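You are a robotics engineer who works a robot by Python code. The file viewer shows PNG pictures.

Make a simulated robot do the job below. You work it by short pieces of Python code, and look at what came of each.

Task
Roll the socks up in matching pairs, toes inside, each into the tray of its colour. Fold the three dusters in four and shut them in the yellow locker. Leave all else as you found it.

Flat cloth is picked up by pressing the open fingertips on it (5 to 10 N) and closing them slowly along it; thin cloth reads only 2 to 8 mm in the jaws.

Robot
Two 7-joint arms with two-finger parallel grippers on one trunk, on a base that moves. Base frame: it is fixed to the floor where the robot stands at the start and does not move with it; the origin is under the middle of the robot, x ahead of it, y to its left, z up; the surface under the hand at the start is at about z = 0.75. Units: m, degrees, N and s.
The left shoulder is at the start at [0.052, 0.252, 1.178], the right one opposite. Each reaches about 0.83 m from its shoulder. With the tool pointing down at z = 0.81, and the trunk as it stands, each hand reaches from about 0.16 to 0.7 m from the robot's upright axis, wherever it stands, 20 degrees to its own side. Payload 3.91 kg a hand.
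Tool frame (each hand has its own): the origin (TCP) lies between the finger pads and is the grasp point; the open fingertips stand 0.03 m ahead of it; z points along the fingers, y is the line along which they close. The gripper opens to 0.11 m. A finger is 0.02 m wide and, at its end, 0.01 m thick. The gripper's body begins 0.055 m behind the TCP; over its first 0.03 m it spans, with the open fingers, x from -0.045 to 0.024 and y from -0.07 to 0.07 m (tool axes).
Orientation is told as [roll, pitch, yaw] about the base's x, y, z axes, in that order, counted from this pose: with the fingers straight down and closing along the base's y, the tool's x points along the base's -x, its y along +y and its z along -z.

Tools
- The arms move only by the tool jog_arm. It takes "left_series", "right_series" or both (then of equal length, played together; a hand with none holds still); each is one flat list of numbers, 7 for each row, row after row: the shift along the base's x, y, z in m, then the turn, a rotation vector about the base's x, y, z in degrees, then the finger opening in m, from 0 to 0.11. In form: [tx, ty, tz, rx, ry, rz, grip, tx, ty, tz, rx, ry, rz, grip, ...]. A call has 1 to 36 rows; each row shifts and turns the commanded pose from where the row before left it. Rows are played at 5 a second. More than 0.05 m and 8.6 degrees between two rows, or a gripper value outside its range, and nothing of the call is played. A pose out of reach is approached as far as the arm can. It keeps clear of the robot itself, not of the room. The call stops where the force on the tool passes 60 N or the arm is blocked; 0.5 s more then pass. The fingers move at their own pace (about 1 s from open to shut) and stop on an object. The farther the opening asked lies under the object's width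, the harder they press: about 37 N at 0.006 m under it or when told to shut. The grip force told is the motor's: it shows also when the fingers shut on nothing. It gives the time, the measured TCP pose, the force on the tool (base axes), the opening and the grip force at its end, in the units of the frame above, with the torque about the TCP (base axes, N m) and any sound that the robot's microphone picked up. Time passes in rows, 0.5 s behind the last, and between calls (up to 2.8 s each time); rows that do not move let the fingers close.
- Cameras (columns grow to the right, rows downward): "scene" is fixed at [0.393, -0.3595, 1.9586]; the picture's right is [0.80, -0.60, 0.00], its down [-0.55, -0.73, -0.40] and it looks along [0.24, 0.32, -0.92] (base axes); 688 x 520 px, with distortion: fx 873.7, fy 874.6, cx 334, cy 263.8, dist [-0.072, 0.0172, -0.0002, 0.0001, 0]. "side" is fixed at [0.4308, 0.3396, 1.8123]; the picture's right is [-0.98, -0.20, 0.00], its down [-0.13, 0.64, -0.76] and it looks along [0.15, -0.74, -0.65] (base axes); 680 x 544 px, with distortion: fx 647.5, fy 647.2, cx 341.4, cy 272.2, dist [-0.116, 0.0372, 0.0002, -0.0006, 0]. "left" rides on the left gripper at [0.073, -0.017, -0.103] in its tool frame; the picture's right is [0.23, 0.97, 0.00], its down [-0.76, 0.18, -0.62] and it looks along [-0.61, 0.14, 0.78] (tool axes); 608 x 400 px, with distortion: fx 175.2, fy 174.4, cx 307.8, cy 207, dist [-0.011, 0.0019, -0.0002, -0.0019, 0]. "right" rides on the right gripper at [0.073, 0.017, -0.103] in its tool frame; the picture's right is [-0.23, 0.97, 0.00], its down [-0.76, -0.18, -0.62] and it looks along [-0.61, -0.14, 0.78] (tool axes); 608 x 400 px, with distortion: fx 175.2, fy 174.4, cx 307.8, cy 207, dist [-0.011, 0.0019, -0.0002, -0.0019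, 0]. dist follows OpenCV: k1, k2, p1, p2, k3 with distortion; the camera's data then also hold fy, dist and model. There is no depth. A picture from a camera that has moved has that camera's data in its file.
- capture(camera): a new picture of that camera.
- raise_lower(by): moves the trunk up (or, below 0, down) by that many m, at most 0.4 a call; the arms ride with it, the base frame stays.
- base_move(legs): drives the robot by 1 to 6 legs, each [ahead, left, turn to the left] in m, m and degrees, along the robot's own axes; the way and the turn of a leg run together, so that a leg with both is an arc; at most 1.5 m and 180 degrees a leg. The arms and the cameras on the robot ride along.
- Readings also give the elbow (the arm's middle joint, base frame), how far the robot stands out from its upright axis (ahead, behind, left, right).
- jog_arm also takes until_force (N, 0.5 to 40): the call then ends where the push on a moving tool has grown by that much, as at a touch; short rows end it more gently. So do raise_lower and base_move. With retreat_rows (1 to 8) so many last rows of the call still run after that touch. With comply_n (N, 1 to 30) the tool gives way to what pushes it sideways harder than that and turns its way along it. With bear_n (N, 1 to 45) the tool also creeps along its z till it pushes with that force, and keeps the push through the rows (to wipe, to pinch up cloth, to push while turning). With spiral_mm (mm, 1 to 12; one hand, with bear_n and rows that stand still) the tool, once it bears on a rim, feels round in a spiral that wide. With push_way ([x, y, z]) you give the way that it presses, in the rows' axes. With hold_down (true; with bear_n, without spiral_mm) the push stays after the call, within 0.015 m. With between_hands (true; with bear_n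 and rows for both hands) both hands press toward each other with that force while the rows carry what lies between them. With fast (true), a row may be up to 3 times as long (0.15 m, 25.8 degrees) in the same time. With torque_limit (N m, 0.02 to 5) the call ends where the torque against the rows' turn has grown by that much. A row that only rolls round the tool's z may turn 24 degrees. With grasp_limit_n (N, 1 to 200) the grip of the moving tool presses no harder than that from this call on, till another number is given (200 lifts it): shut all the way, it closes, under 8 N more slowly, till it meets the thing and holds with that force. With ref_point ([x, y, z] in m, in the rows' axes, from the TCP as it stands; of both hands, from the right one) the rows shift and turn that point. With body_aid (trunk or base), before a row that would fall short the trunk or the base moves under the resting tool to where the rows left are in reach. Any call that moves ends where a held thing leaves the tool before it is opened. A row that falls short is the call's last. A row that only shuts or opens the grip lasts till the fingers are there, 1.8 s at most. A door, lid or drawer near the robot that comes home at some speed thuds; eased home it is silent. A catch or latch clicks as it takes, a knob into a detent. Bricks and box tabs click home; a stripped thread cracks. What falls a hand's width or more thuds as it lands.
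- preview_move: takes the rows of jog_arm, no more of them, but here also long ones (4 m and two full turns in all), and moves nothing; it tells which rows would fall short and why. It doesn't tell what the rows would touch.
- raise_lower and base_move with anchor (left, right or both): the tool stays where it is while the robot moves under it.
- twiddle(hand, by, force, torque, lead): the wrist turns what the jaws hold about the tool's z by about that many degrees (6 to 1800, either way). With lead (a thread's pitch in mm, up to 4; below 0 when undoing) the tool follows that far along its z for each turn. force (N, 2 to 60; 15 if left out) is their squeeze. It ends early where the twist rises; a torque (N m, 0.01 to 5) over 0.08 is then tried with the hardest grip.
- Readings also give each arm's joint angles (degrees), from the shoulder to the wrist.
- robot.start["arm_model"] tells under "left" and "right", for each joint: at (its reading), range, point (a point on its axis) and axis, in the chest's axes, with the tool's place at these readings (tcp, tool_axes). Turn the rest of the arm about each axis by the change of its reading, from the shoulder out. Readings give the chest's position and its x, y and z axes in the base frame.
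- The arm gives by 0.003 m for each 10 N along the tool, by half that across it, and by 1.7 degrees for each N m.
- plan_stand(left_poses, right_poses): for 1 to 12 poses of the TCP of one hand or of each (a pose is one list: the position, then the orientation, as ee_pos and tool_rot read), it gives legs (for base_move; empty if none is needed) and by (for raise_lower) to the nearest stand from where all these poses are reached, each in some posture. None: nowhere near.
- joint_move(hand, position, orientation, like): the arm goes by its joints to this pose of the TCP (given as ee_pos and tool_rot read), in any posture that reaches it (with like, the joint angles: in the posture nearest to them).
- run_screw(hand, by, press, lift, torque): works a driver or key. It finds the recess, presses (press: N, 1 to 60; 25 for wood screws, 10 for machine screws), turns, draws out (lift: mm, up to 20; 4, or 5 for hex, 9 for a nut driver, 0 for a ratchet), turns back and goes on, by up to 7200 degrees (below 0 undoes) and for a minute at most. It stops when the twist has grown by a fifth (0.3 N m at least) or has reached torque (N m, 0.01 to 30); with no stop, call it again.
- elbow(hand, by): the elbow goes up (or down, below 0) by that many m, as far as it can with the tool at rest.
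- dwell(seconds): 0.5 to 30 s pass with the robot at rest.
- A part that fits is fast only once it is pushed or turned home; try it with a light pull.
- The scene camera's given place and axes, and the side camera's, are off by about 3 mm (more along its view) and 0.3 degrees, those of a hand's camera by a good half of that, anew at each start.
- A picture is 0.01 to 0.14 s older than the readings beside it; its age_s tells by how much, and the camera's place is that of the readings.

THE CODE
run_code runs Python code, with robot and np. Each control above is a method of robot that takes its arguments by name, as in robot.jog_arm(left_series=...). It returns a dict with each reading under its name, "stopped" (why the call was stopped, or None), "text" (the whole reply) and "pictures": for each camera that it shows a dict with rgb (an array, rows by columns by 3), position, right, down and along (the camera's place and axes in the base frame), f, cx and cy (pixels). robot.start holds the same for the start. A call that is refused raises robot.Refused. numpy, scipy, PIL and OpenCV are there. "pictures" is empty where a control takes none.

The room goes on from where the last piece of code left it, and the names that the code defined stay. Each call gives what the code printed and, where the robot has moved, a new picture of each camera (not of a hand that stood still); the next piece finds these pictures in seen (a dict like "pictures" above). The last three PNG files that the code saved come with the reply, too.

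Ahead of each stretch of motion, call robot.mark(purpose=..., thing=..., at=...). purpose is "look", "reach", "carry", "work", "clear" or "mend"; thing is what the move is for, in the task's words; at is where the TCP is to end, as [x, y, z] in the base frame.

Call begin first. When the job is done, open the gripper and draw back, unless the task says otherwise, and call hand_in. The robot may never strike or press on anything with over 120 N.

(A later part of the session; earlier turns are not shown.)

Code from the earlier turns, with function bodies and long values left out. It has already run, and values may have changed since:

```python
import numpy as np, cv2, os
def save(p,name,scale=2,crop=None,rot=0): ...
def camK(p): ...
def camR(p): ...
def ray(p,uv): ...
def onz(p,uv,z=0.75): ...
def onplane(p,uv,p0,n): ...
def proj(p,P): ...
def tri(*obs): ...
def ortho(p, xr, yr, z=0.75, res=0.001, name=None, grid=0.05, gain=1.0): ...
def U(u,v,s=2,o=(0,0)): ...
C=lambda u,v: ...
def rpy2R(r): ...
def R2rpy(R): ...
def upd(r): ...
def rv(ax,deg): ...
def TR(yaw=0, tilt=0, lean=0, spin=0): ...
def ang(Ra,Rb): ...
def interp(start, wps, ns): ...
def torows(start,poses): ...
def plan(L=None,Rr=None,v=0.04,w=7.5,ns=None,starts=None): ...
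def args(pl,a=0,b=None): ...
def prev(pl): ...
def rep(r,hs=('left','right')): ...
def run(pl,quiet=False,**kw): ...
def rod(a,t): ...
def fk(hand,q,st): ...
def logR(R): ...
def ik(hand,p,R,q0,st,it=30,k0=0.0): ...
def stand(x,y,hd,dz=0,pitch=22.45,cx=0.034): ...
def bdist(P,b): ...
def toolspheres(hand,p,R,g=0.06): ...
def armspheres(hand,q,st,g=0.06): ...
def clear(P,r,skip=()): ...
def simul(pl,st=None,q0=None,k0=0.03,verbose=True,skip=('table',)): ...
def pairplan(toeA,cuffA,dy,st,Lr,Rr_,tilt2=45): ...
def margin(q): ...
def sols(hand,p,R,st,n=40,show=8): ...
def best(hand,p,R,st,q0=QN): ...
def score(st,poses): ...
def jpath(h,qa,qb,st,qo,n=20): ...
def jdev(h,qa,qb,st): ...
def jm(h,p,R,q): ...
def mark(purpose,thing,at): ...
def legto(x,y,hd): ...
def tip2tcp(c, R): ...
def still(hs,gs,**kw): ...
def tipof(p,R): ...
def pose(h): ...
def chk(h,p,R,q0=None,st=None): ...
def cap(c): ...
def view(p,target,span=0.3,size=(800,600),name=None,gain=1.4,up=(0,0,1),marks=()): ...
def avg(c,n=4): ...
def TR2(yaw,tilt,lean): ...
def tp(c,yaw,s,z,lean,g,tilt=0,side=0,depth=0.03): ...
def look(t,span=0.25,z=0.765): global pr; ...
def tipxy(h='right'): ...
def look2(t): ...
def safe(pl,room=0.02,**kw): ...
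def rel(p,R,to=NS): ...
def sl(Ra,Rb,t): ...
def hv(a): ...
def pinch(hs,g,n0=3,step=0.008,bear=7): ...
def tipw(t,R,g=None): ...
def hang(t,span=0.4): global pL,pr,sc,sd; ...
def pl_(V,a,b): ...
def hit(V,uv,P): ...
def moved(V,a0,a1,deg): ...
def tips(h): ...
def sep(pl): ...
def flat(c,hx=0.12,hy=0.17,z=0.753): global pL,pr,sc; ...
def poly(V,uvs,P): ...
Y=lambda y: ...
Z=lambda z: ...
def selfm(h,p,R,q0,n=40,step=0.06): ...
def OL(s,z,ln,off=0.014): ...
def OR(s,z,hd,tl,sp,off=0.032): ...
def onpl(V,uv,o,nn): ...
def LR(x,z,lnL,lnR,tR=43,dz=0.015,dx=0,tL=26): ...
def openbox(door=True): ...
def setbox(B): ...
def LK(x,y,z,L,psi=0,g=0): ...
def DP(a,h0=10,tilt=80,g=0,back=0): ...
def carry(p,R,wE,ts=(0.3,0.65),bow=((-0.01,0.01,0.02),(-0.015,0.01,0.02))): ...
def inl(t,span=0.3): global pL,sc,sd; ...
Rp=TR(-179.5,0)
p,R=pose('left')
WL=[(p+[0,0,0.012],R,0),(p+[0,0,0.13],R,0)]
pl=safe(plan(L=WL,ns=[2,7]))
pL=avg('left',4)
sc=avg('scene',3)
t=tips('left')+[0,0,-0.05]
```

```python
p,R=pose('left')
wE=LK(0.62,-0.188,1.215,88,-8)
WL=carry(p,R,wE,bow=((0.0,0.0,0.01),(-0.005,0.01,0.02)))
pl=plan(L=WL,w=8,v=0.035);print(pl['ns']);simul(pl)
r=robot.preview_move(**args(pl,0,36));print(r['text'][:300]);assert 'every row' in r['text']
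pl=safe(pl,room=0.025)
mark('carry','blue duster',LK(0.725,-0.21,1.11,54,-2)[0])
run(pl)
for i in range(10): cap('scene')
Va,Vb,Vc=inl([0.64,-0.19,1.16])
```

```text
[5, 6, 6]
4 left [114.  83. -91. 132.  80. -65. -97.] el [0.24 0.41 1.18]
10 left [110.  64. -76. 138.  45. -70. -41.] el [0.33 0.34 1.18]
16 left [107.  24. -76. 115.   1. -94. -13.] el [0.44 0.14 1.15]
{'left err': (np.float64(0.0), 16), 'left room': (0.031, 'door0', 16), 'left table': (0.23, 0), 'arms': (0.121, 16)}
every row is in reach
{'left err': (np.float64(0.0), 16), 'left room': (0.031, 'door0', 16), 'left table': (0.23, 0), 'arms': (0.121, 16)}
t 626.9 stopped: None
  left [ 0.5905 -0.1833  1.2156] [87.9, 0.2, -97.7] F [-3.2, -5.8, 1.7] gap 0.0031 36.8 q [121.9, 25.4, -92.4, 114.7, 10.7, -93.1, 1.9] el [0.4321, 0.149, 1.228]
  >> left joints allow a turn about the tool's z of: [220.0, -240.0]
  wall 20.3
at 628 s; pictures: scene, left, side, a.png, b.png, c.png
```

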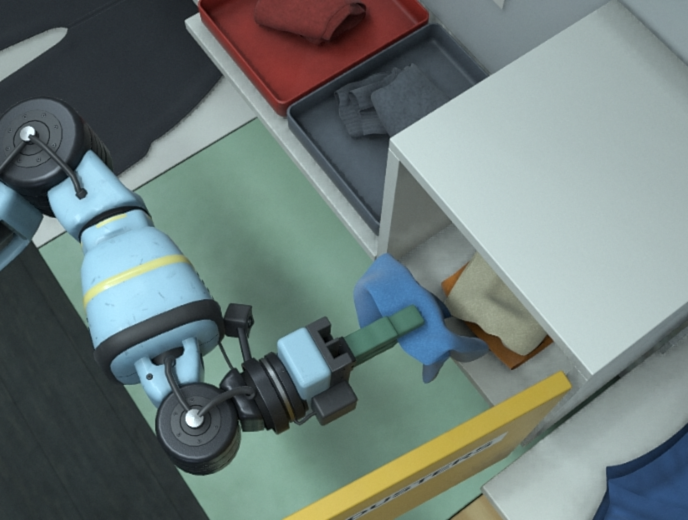

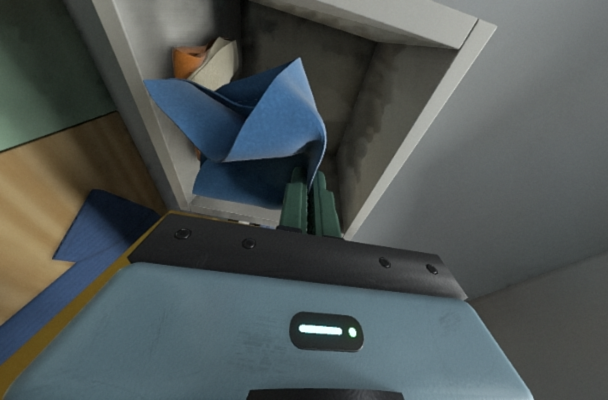

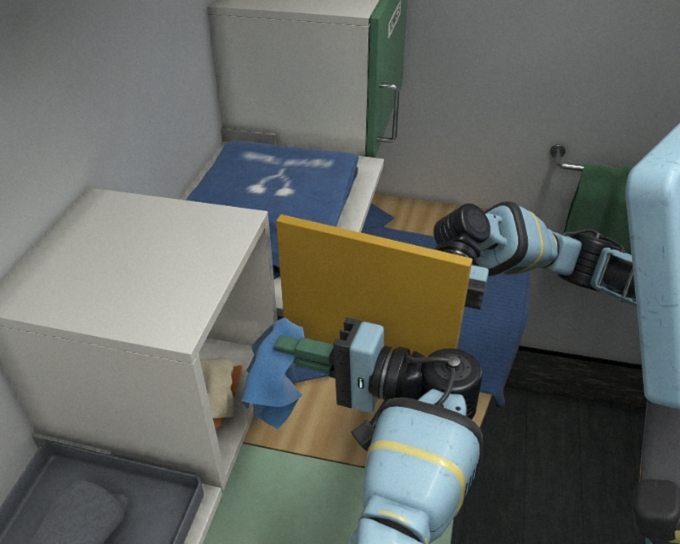

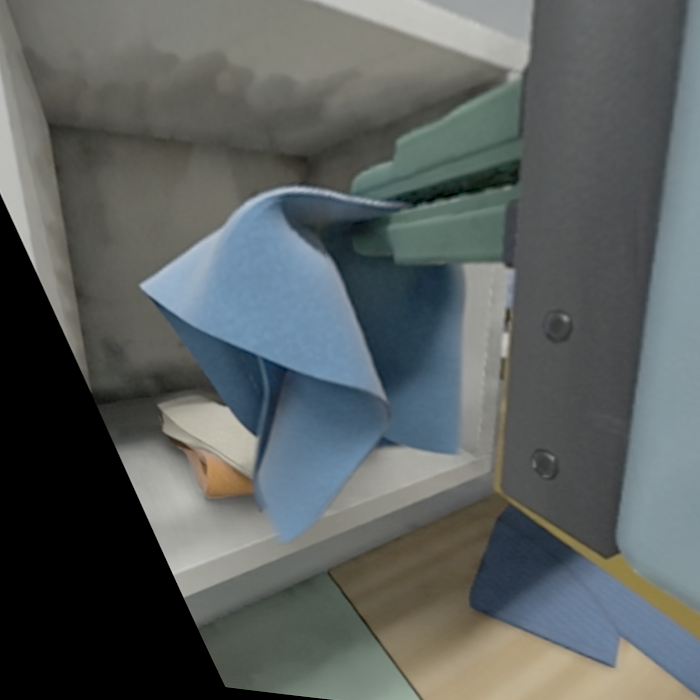

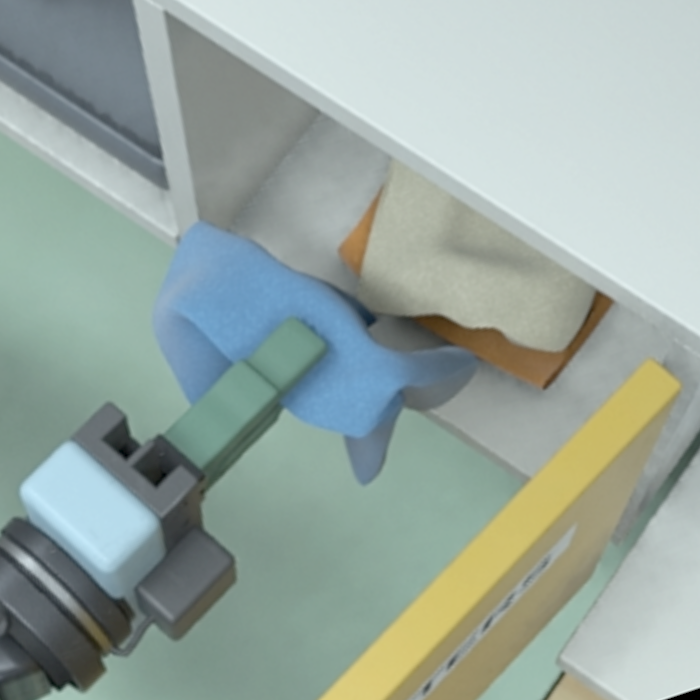

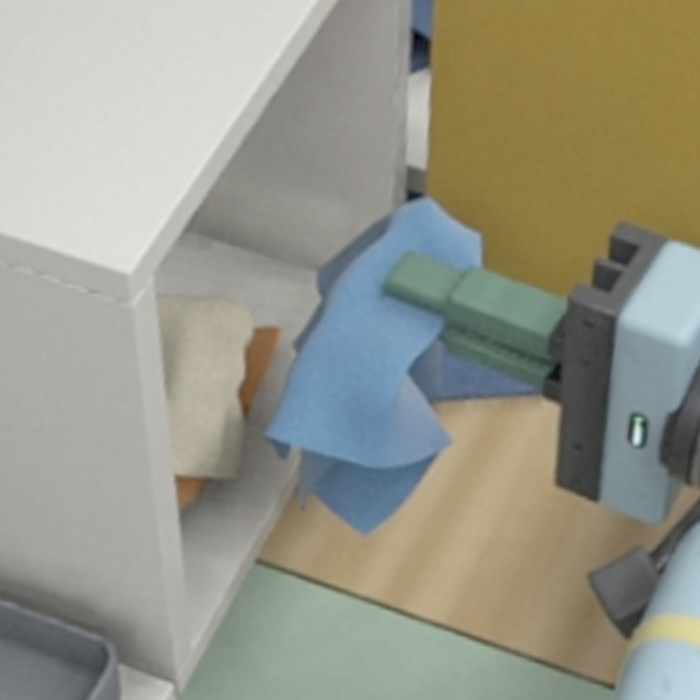

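```python
print('P1',tri((Va,(142,287)),(Vc,(268,435)),(Vb,(200,222))))
print('P2',tri((Va,(388,410)),(Vc,(452,440))))
print('P3',tri((Va,(285,540)),(Vc,(363,535))))
print('P4',tri((Va,(257,495)),(Vc,(303,508))))
print('near R',tri((Va,(457,452)),(Vb,(367,483))))
print('far R',tri((Vb,(476,368)),(Vc,(297,345))),tri((Vb,(476,368)),(Vc,(320,275))))
print('fold R',tri((Vb,(365,432)),(Vc,(425,200))))
print('beige far L',[onz(Va,(158,405),z).round(3) for z in(1.085,1.095,1.105)],'FL',tri((Vb,(362,300)),(Vc,(238,475))))
print(tips('left'))
```

```text
P1 (array([ 0.6431, -0.1123,  1.1905]), [0.001, 0.0009, 0.001])
P2 (array([ 0.583 , -0.1641,  1.157 ]), [0.0019, 0.0019])
P3 (array([ 0.6159, -0.145 ,  1.0989]), [0.0021, 0.0021])
P4 (array([ 0.6444, -0.1459,  1.1019]), [0.0012, 0.0012])
near R (array([ 0.6058, -0.2225,  1.1178]), [0.0001, 0.0001])
far R (array([ 0.6828, -0.2304,  1.1027]), [0.0003, 0.0003]) (array([ 0.6707, -0.2369,  1.1469]), [0.0025, 0.0025])
fold R (array([ 0.609 , -0.226 ,  1.2211]), [0.0122, 0.0122])
beige far L [array([ 0.825, -0.134,  1.085]), array([ 0.797, -0.131,  1.095]), array([ 0.769, -0.128,  1.105])] FL (array([ 0.6862, -0.1641,  1.0828]), [0.0017, 0.0017])
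[ 0.62021004 -0.18731308  1.2145007 ]
at 628 s; pictures: none, as the robot has not moved
```

```python
def LKr(x,y,z,L,psi=0,roll=0,g=0): return tipw([x,y,z],rv([1,0,0],roll)@rv([0,0,1],psi)@TR2(-90,0,L),g)
WL=[LKr(0.655,-0.196,1.217,92,-7,4),LKr(0.755,-0.212,1.218,94,-4,8),LKr(0.832,-0.215,1.216,93,-3,8),LKr(0.823,-0.215,1.199,87,-3,8),LKr(0.797,-0.215,1.181,80,-3,8),LKr(0.769,-0.214,1.160,72,-3,7)]
pl=plan(L=WL,ns=[1,3,4,2,3,3]);simul(pl)
pl=safe(pl,room=0.012)
run(pl)
pL=avg('left',8)
Va=view(pL,[0.79,-0.19,1.12],0.19,size=(1000,700),gain=2.2,name='a.png')
```

```text
0 left [121.  24. -94. 107.   6. -88.  -1.] el [0.43 0.14 1.22]
3 left [117.  17. -92.  82.   1. -73.  -7.] el [0.44 0.1  1.2 ]
7 left [114.   8. -86.  57.  -2. -57. -11.] el [0.44 0.05 1.19]
9 left [112.   9. -83.  59.   4. -61. -17.] el [0.44 0.05 1.18]
12 left [111.  10. -79.  66.   9. -68. -23.] el [0.44 0.06 1.17]
15 left [109.  11. -75.  72.  14. -76. -26.] el [0.44 0.06 1.16]
{'left err': (np.float64(0.0), 15), 'left room': (0.013, 'lkC', 4), 'left table': (0.353, 15), 'arms': (0.115, 1)}
{'left err': (np.float64(0.0), 15), 'left room': (0.013, 'lkC', 4), 'left table': (0.353, 15), 'arms': (0.115, 1)}
t 632.9 stopped: None
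  left [ 0.7409 -0.2141  1.1691] [71.8, 7.0, -93.2] F [-2.4, -5.2, 2.1] gap 0.0031 37.1 q [120.4, 12.0, -93.5, 71.9, 27.2, -72.0, -14.1] el [0.436, 0.0711, 1.221]
  >> left joints allow a turn about the tool's z of: [180.0, -240.0]
  wall 34.8
at 633 s; pictures: scene, left, side, a.png
```

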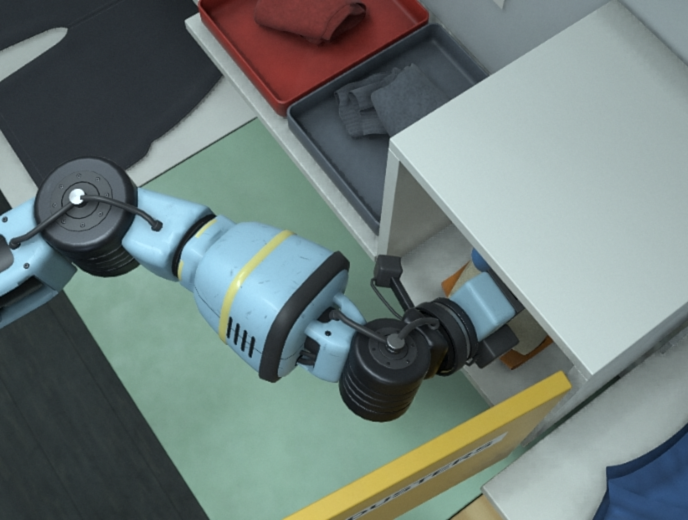

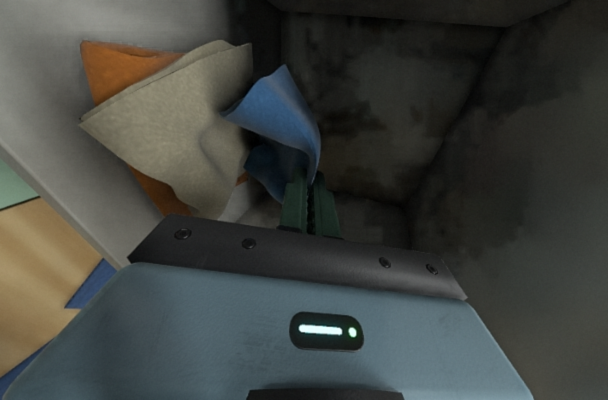

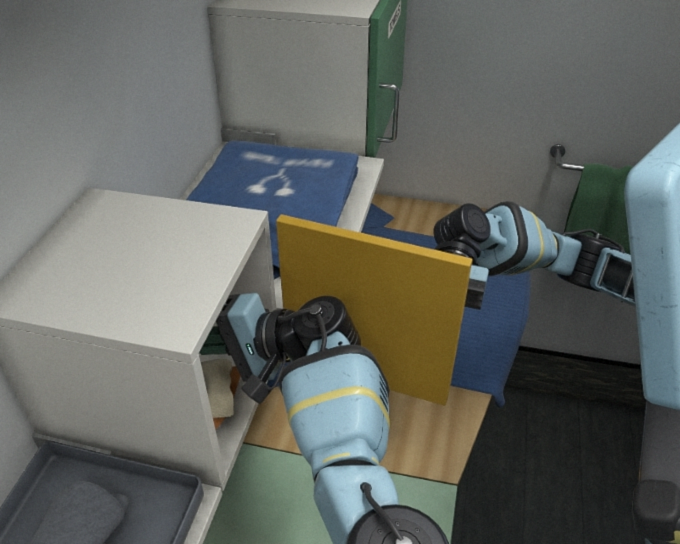

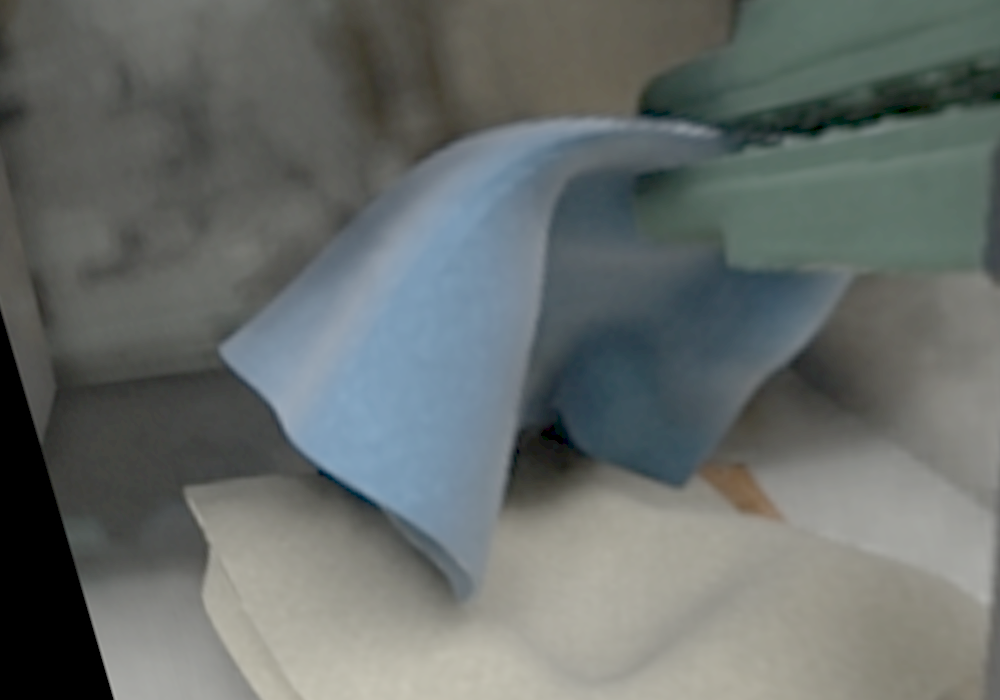

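```python
WL=[LKr(0.79,-0.215,1.19,83,-3,8),LKr(0.795,-0.214,1.217,93,-3,8),LKr(0.72,-0.206,1.218,93,-5,7),LKr(0.655,-0.194,1.218,88,-7,2),LKr(0.615,-0.175,1.20,68,-9,-12)]
pl=plan(L=WL,ns=[2,3,3,2,4]);simul(pl)
pl=safe(pl,room=0.012)
mark('mend','blue duster, splayed end',WL[-1][0])
run(pl)
for i in range(10): cap('scene')
Va,Vb,Vc=inl([0.63,-0.17,1.14])
```

```text
1 left [119.  12. -93.  70.  15. -68. -11.] el [0.44 0.07 1.21]
4 left [116.  13. -91.  70.   1. -66.  -8.] el [0.44 0.08 1.2 ]
7 left [114.  20. -86.  92.  -0. -78. -11.] el [0.44 0.12 1.19]
9 left [112.  23. -80. 107.   4. -89. -11.] el [0.44 0.14 1.18]
13 left [107.  27. -67. 115.  24. -94.  -8.] el [0.43 0.16 1.16]
{'left err': (np.float64(0.0), 13), 'left room': (0.012, 'lkC', 3), 'left table': (0.35, 13), 'arms': (0.118, 7)}
{'left err': (np.float64(0.0), 13), 'left room': (0.012, 'lkC', 3), 'left table': (0.35, 13), 'arms': (0.118, 7)}
t 636.4 stopped: None
  left [ 0.5873 -0.1685  1.2098] [70.0, -12.2, -99.2] F [-2.8, -5.3, 1.5] gap 0.0031 37.3 q [120.3, 30.5, -81.7, 115.3, 31.7, -87.5, 3.4] el [0.427, 0.1779, 1.2238]
  >> left joints allow a turn about the tool's z of: [210.0, -240.0]
  wall 22.5
at 637 s; pictures: scene, left, side, a.png, b.png, c.png
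```

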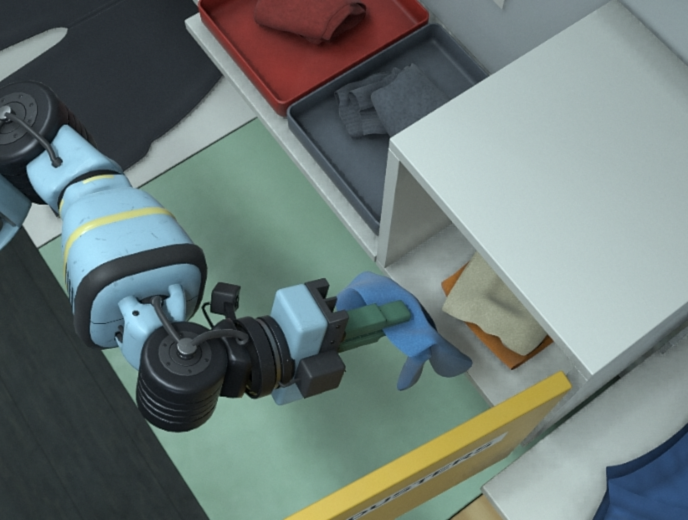

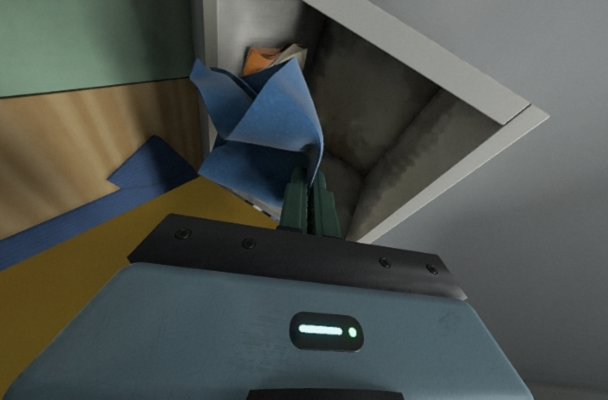

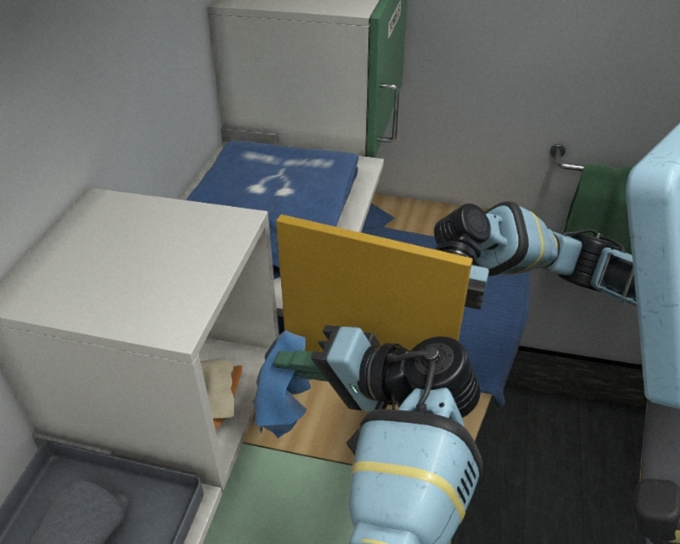

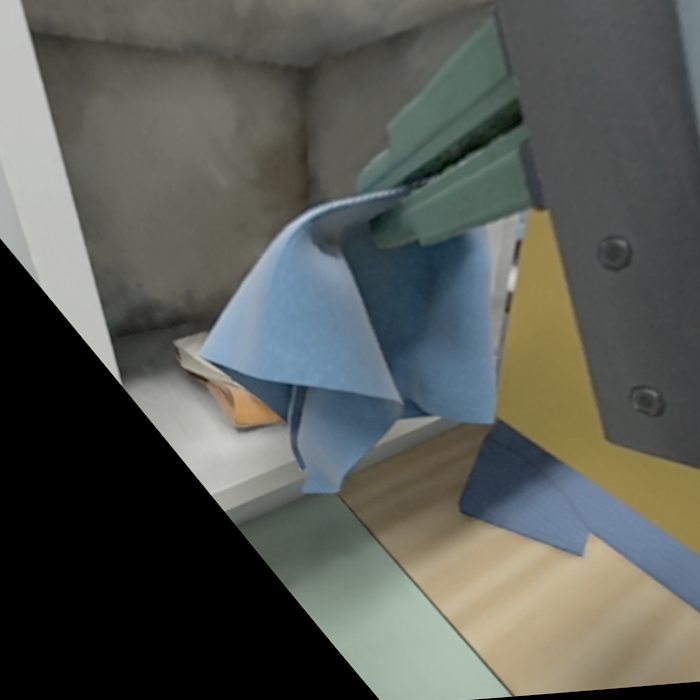

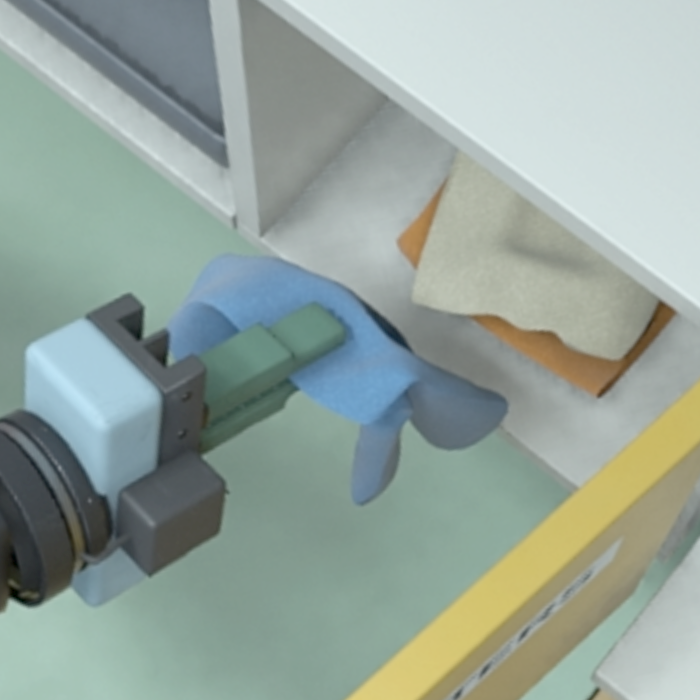

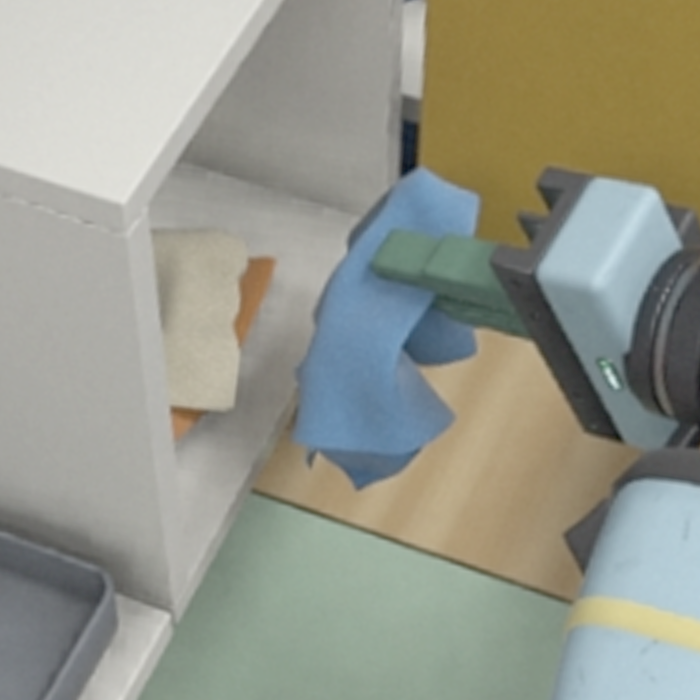

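```python
p,R=pose('left')
wE=LKr(0.575,0.04,0.895,0,0,0)
t0=tips('left')
WL=[tipw([0.585,-0.11,1.12],sl(R,wE[1],0.3),0),tipw([0.56,-0.02,0.99],sl(R,wE[1],0.72),0),wE]
pl=plan(L=WL,w=8,v=0.035);print(pl['ns']);simul(pl)
r=robot.preview_move(**args(pl,0,36));print(r['text'][:300]);assert 'every row' in r['text']
pl=safe(pl,room=0.022)
mark('mend','blue duster, splayed end',wE[0])
run(pl)
for i in range(8): cap('scene')
pL=avg('left',4);sc=avg('scene',3);pr=avg('right',3)
t=tips('left')+[0,0.01,-0.05]
Va=view(pL,t,0.22,size=(800,700),gain=1.6,name='a.png')
Vb=view(sc,t,0.22,size=(600,600),gain=1.6,name='b.png')
```

```text
[3, 5, 4]
2 left [116.  40. -78. 120.  51. -90.  -2.] el [0.41 0.23 1.2 ]
7 left [106.  51. -79. 115.  72. -88. -15.] el [0.38 0.28 1.16]
11 left [ 99.  49. -82.  95.  81. -89. -33.] el [0.38 0.28 1.13]
{'left err': (np.float64(0.0), 11), 'left room': (0.032, 'shelf', 11), 'left table': (0.23, 11), 'arms': (0.16, 0)}
every row is in reach
{'left err': (np.float64(0.0), 11), 'left room': (0.032, 'shelf', 11), 'left table': (0.23, 11), 'arms': (0.16, 0)}
t 639.4 stopped: None
  left [0.5753 0.04   0.9255] [-0.2, 0.3, -90.2] F [0.3, -0.5, 1.5] gap 0.0031 37.1 q [101.8, 49.4, -85.7, 94.4, 82.9, -87.1, -33.4] el [0.3841, 0.279, 1.1361]
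  >> left joints allow a turn about the tool's z of: [140.0, -200.0]
  wall 15.4
at 640 s; pictures: scene, left, side, a.png, b.png
```

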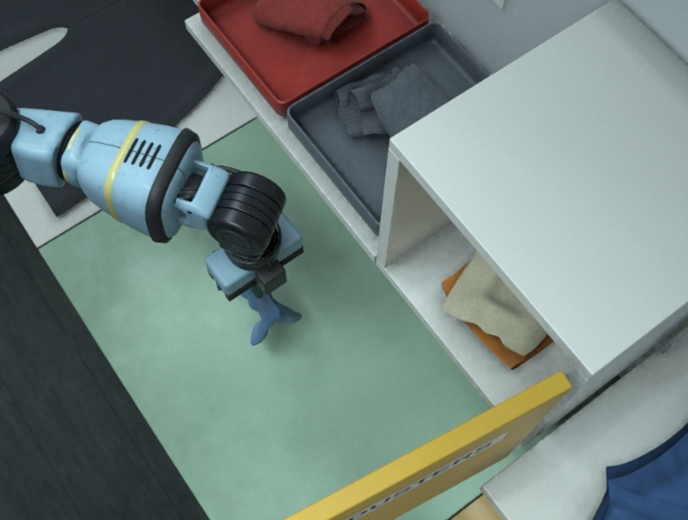

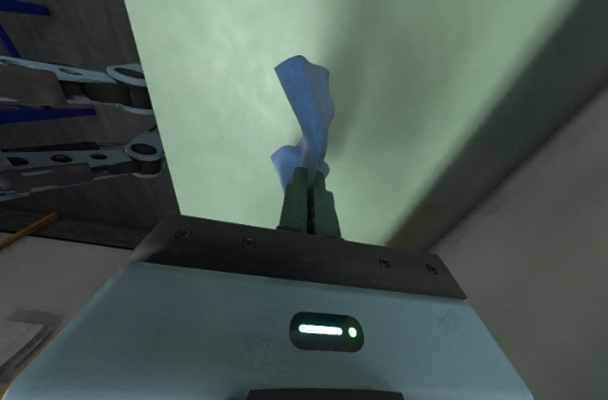

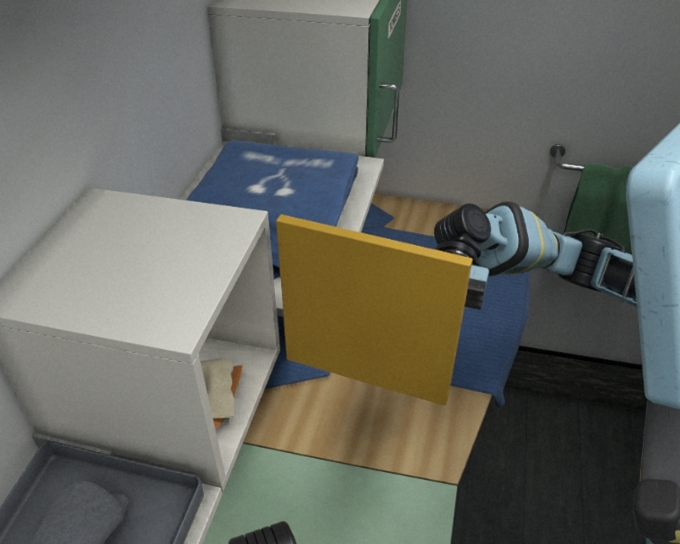

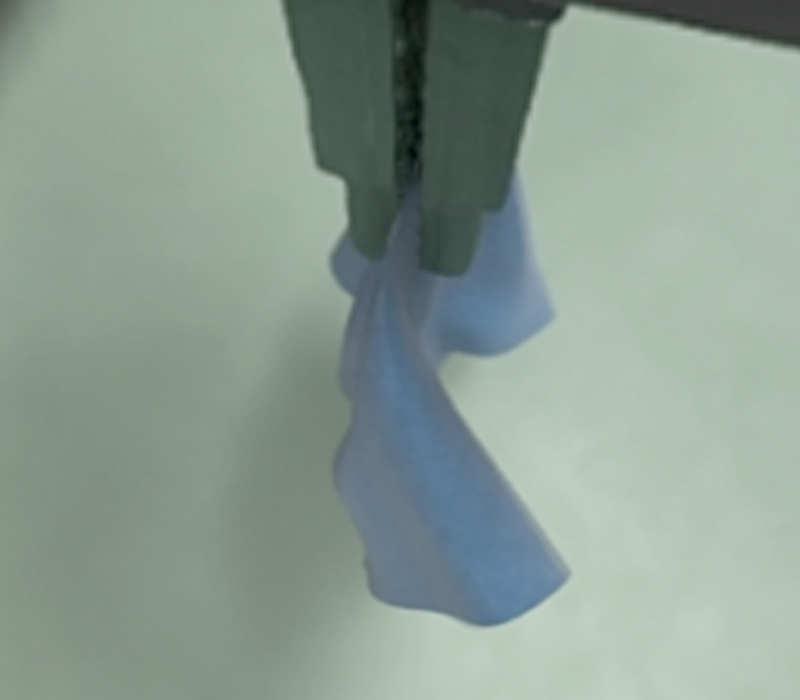

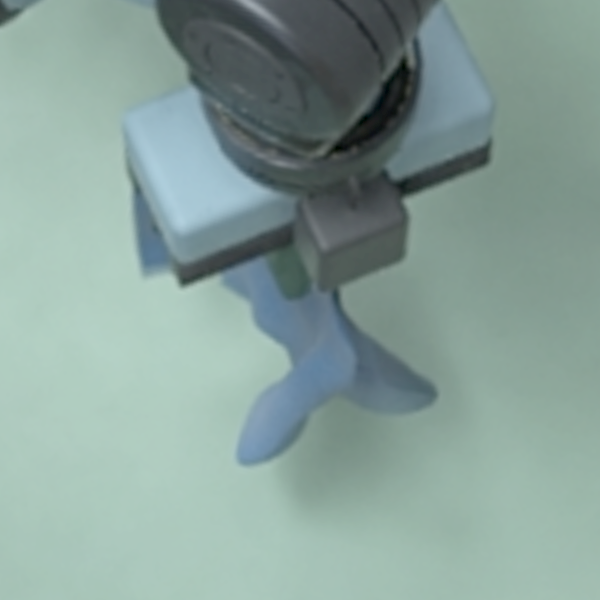

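```python
WL=[LKr(0.567,0.04,0.868,2),LKr(0.53,0.04,0.851,8),LKr(0.497,0.04,0.826,16),LKr(0.472,0.04,0.80,26)]
pl=safe(plan(L=WL,ns=[2,3,3,3]),room=0.02)
mark('mend','blue duster, splayed end',LKr(0.45,0.04,0.772,46)[0])
run(pl)
pL=avg('left',5);sc=avg('scene',3)
Va=view(pL,[0.52,0.06,0.77],0.22,size=(900,700),gain=1.6,name='a.png')
ortho(sc,(0.42,0.62),(-0.06,0.16),z=0.76,res=0.0003,grid=0.02,gain=1.5,name='b.png');
```

```text
{'left err': (np.float64(0.0), 10), 'left room': (0.042, 'shelf', 0), 'left table': (0.1, 10), 'arms': (0.329, 5)}
t 642.6 stopped: None
  left [0.4586 0.0399 0.8274] [26.1, -0.2, -90.1] F [-0.9, -2.3, 1.8] gap 0.0031 36.7 q [84.3, 60.0, -96.1, 128.9, 32.4, -75.3, 2.2] el [0.3261, 0.3322, 1.0861]
  >> left joints allow a turn about the tool's z of: [200.0, -250.0]
  wall 14.0
at 643 s; pictures: scene, left, side, a.png, b.png
```

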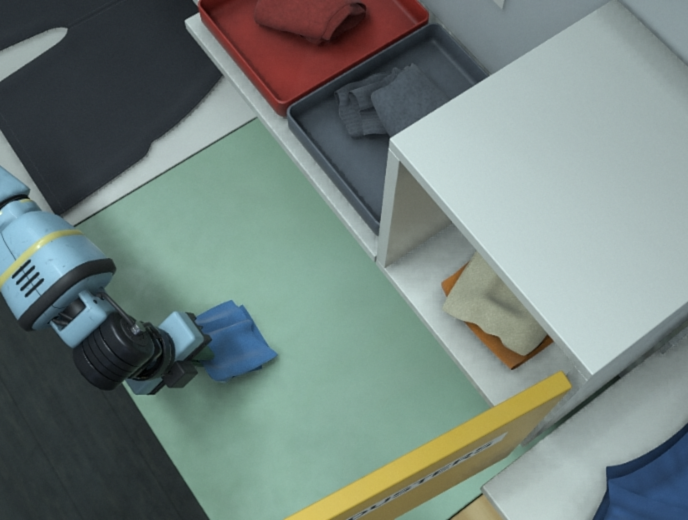

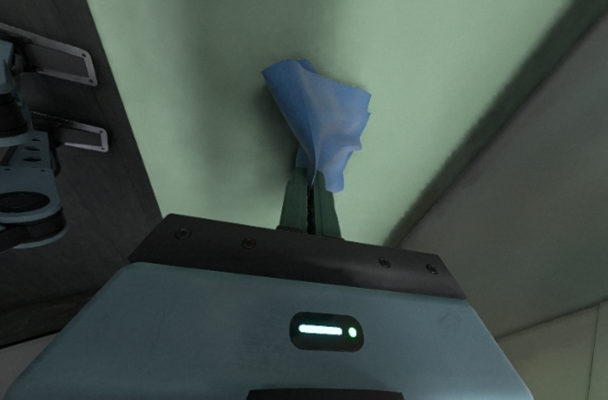

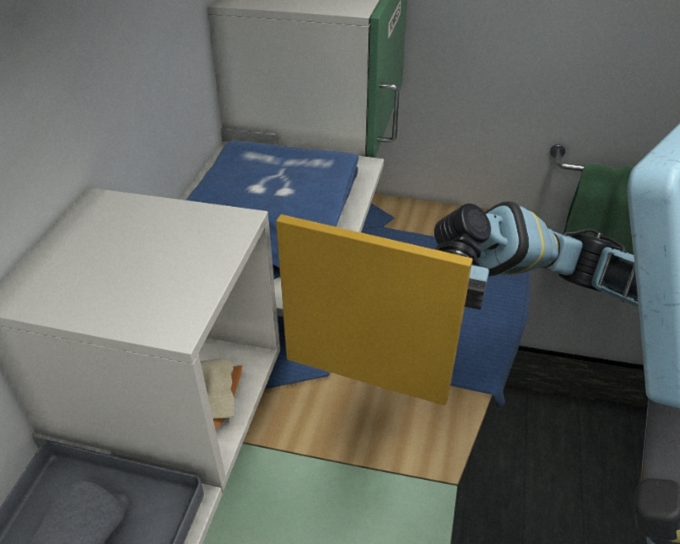

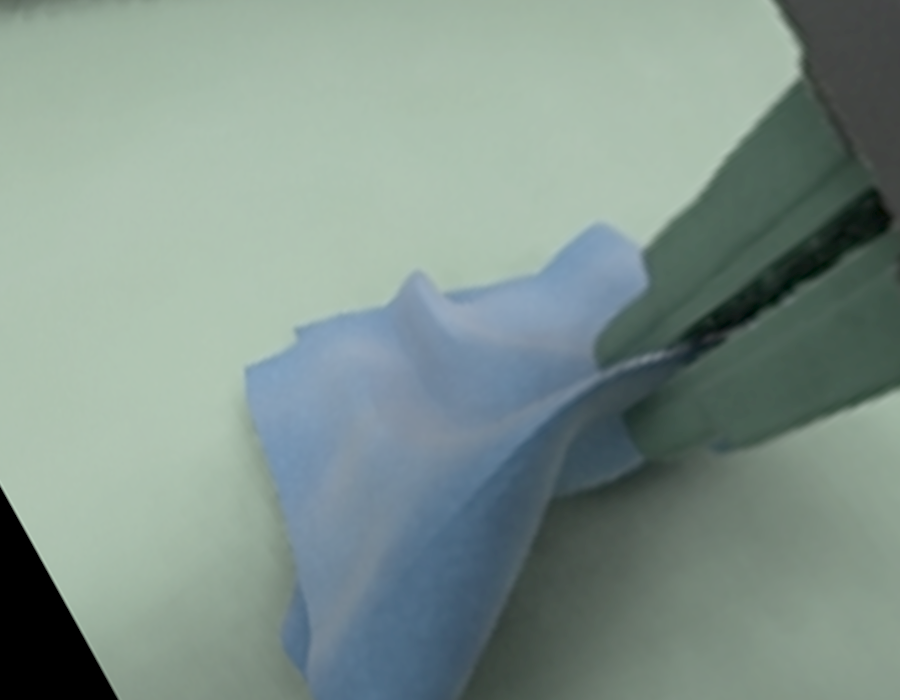

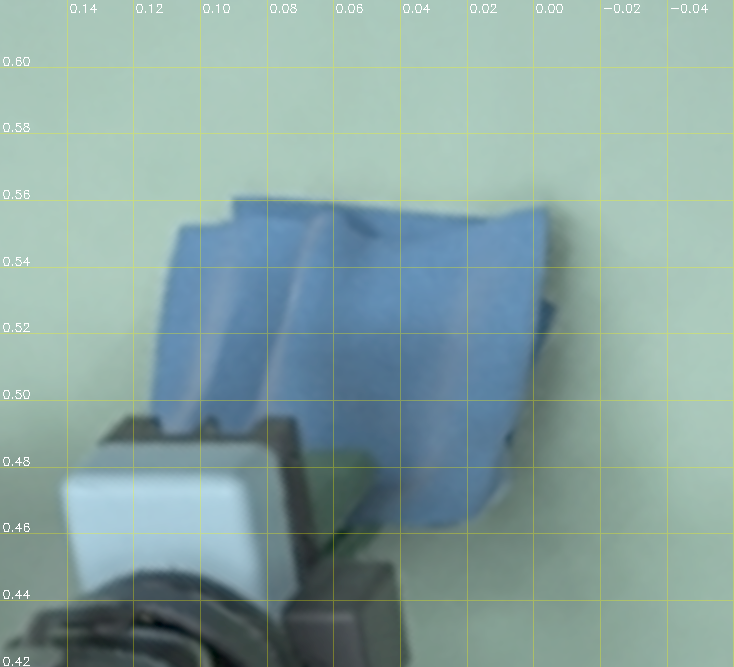

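```python
WL=[LKr(0.458,0.04,0.783,37),LKr(0.449,0.04,0.771,46)]
pl=plan(L=WL,ns=[2,3]);simul(pl)
pl=safe(pl,room=0.02)
run(pl)
pL=avg('left',5);sc=avg('scene',3)
Va=view(pL,[0.48,0.075,0.765],0.2,size=(900,700),gain=1.6,name='a.png')
ortho(sc,(0.40,0.60),(-0.06,0.16),z=0.76,res=0.0003,grid=0.02,gain=1.5,name='b.png');
ortho(pL,(0.40,0.60),(-0.06,0.16),z=0.76,res=0.0003,grid=0.02,gain=1.5,name='c.png');
```

```text
1 left [ 75.  59. -98. 132.  10. -79.  10.] el [0.31 0.33 1.06]
4 left [ 65.  57. -96. 131.  -7. -82.  14.] el [0.29 0.33 1.03]
{'left err': (np.float64(0.0), 4), 'left room': (0.235, 'shelf', 0), 'left table': (0.036, 4), 'arms': (0.356, 0)}
{'left err': (np.float64(0.0), 4), 'left room': (0.235, 'shelf', 0), 'left table': (0.036, 4), 'arms': (0.356, 0)}
t 644.0 stopped: None
  left [0.4274 0.0402 0.7914] [46.0, 0.1, -89.9] F [-1.6, -4.2, 2.1] gap 0.0031 36.6 q [72.3, 56.7, -104.6, 130.8, -6.3, -83.0, 18.2] el [0.3102, 0.325, 1.0401]
  >> left joints allow a turn about the tool's z of: [220.0, -250.0]
  wall 7.0
at 644 s; pictures: scene, left, side, a.png, b.png, c.png
```

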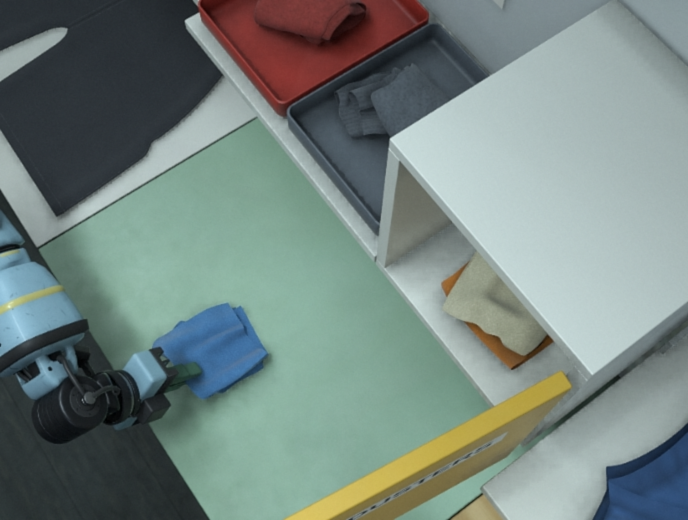

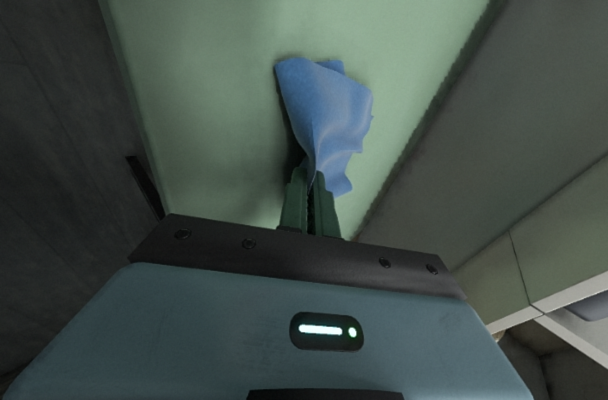

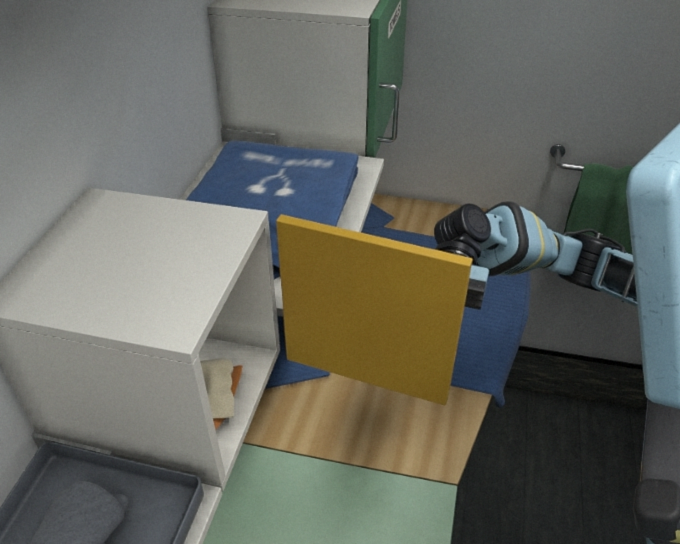

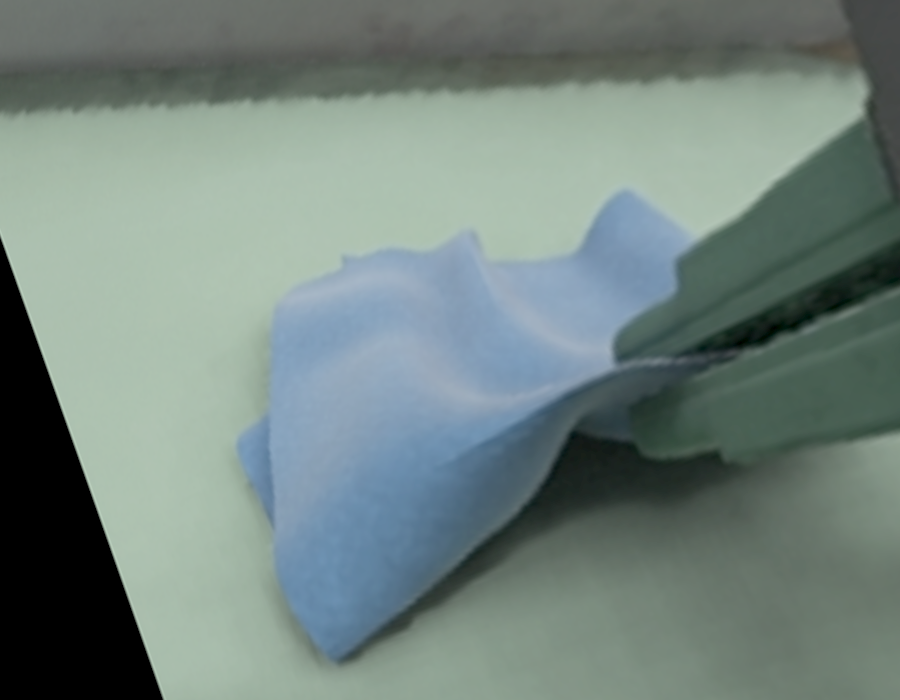

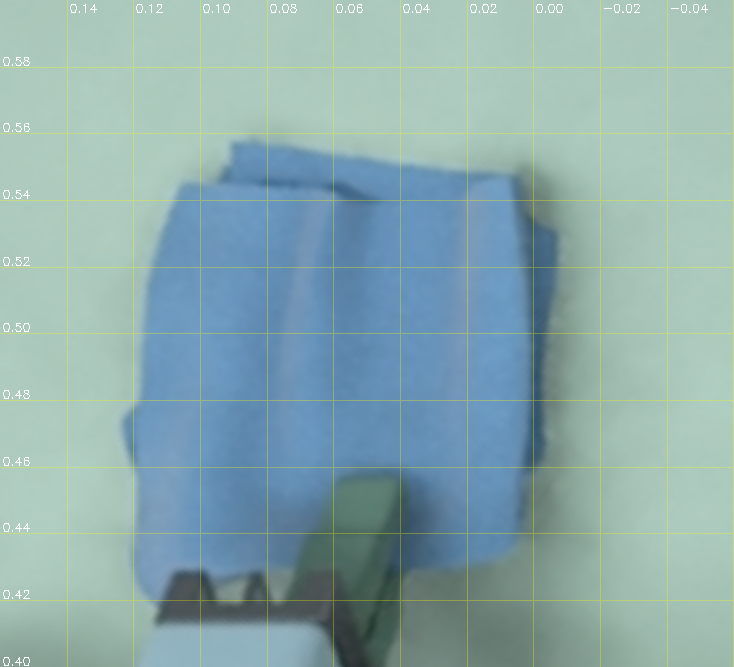

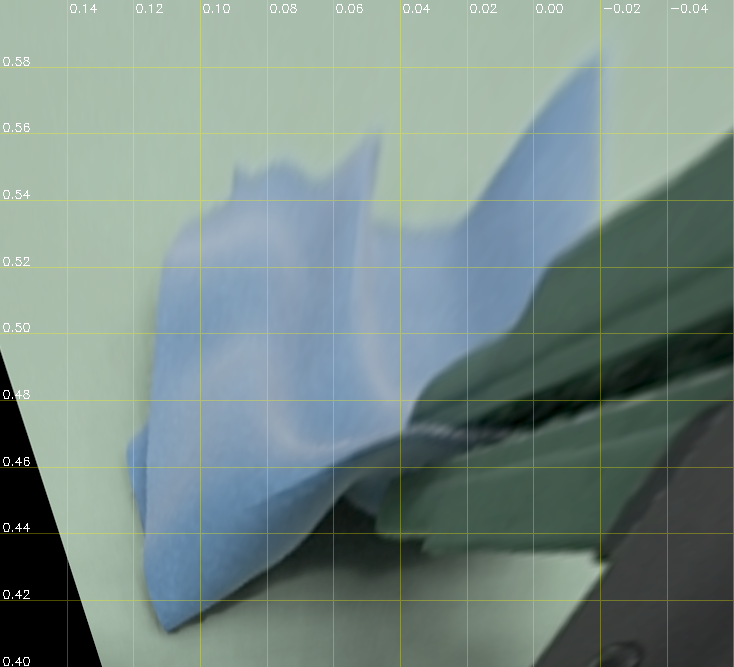

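```python
WL=[LKr(0.449,0.04,0.769,46,g=0.013),LKr(0.449,0.04,0.769,46,g=0.013),LKr(0.447,0.068,0.768,47,g=0.013)]
pl=safe(plan(L=WL,ns=[2,1,3]),room=0.02)
mark('mend','blue duster, shifting the grip',WL[-1][0])
run(pl)
pL=avg('left',5);sc=avg('scene',3)
Va=view(pL,[0.47,0.085,0.765],0.18,size=(900,700),gain=1.6,name='a.png')
ortho(sc,(0.40,0.60),(-0.06,0.16),z=0.76,res=0.0003,grid=0.02,gain=1.5,name='b.png');
```

```text
{'left err': (np.float64(0.0), 5), 'left room': (0.284, 'shelf', 0), 'left table': (0.032, 5), 'arms': (0.392, 0)}
t 645.9 stopped: None
  left [0.4249 0.0676 0.7882] [47.2, -0.1, -89.9] F [-2.1, -4.3, 2.2] gap 0.0129 0.2 q [70.8, 61.7, -105.3, 131.3, -10.5, -79.2, 19.3] el [0.2921, 0.3461, 1.051]
  >> left joints allow a turn about the tool's z of: [210.0, -250.0]
  wall 7.1
at 646 s; pictures: scene, left, side, a.png, b.png
```

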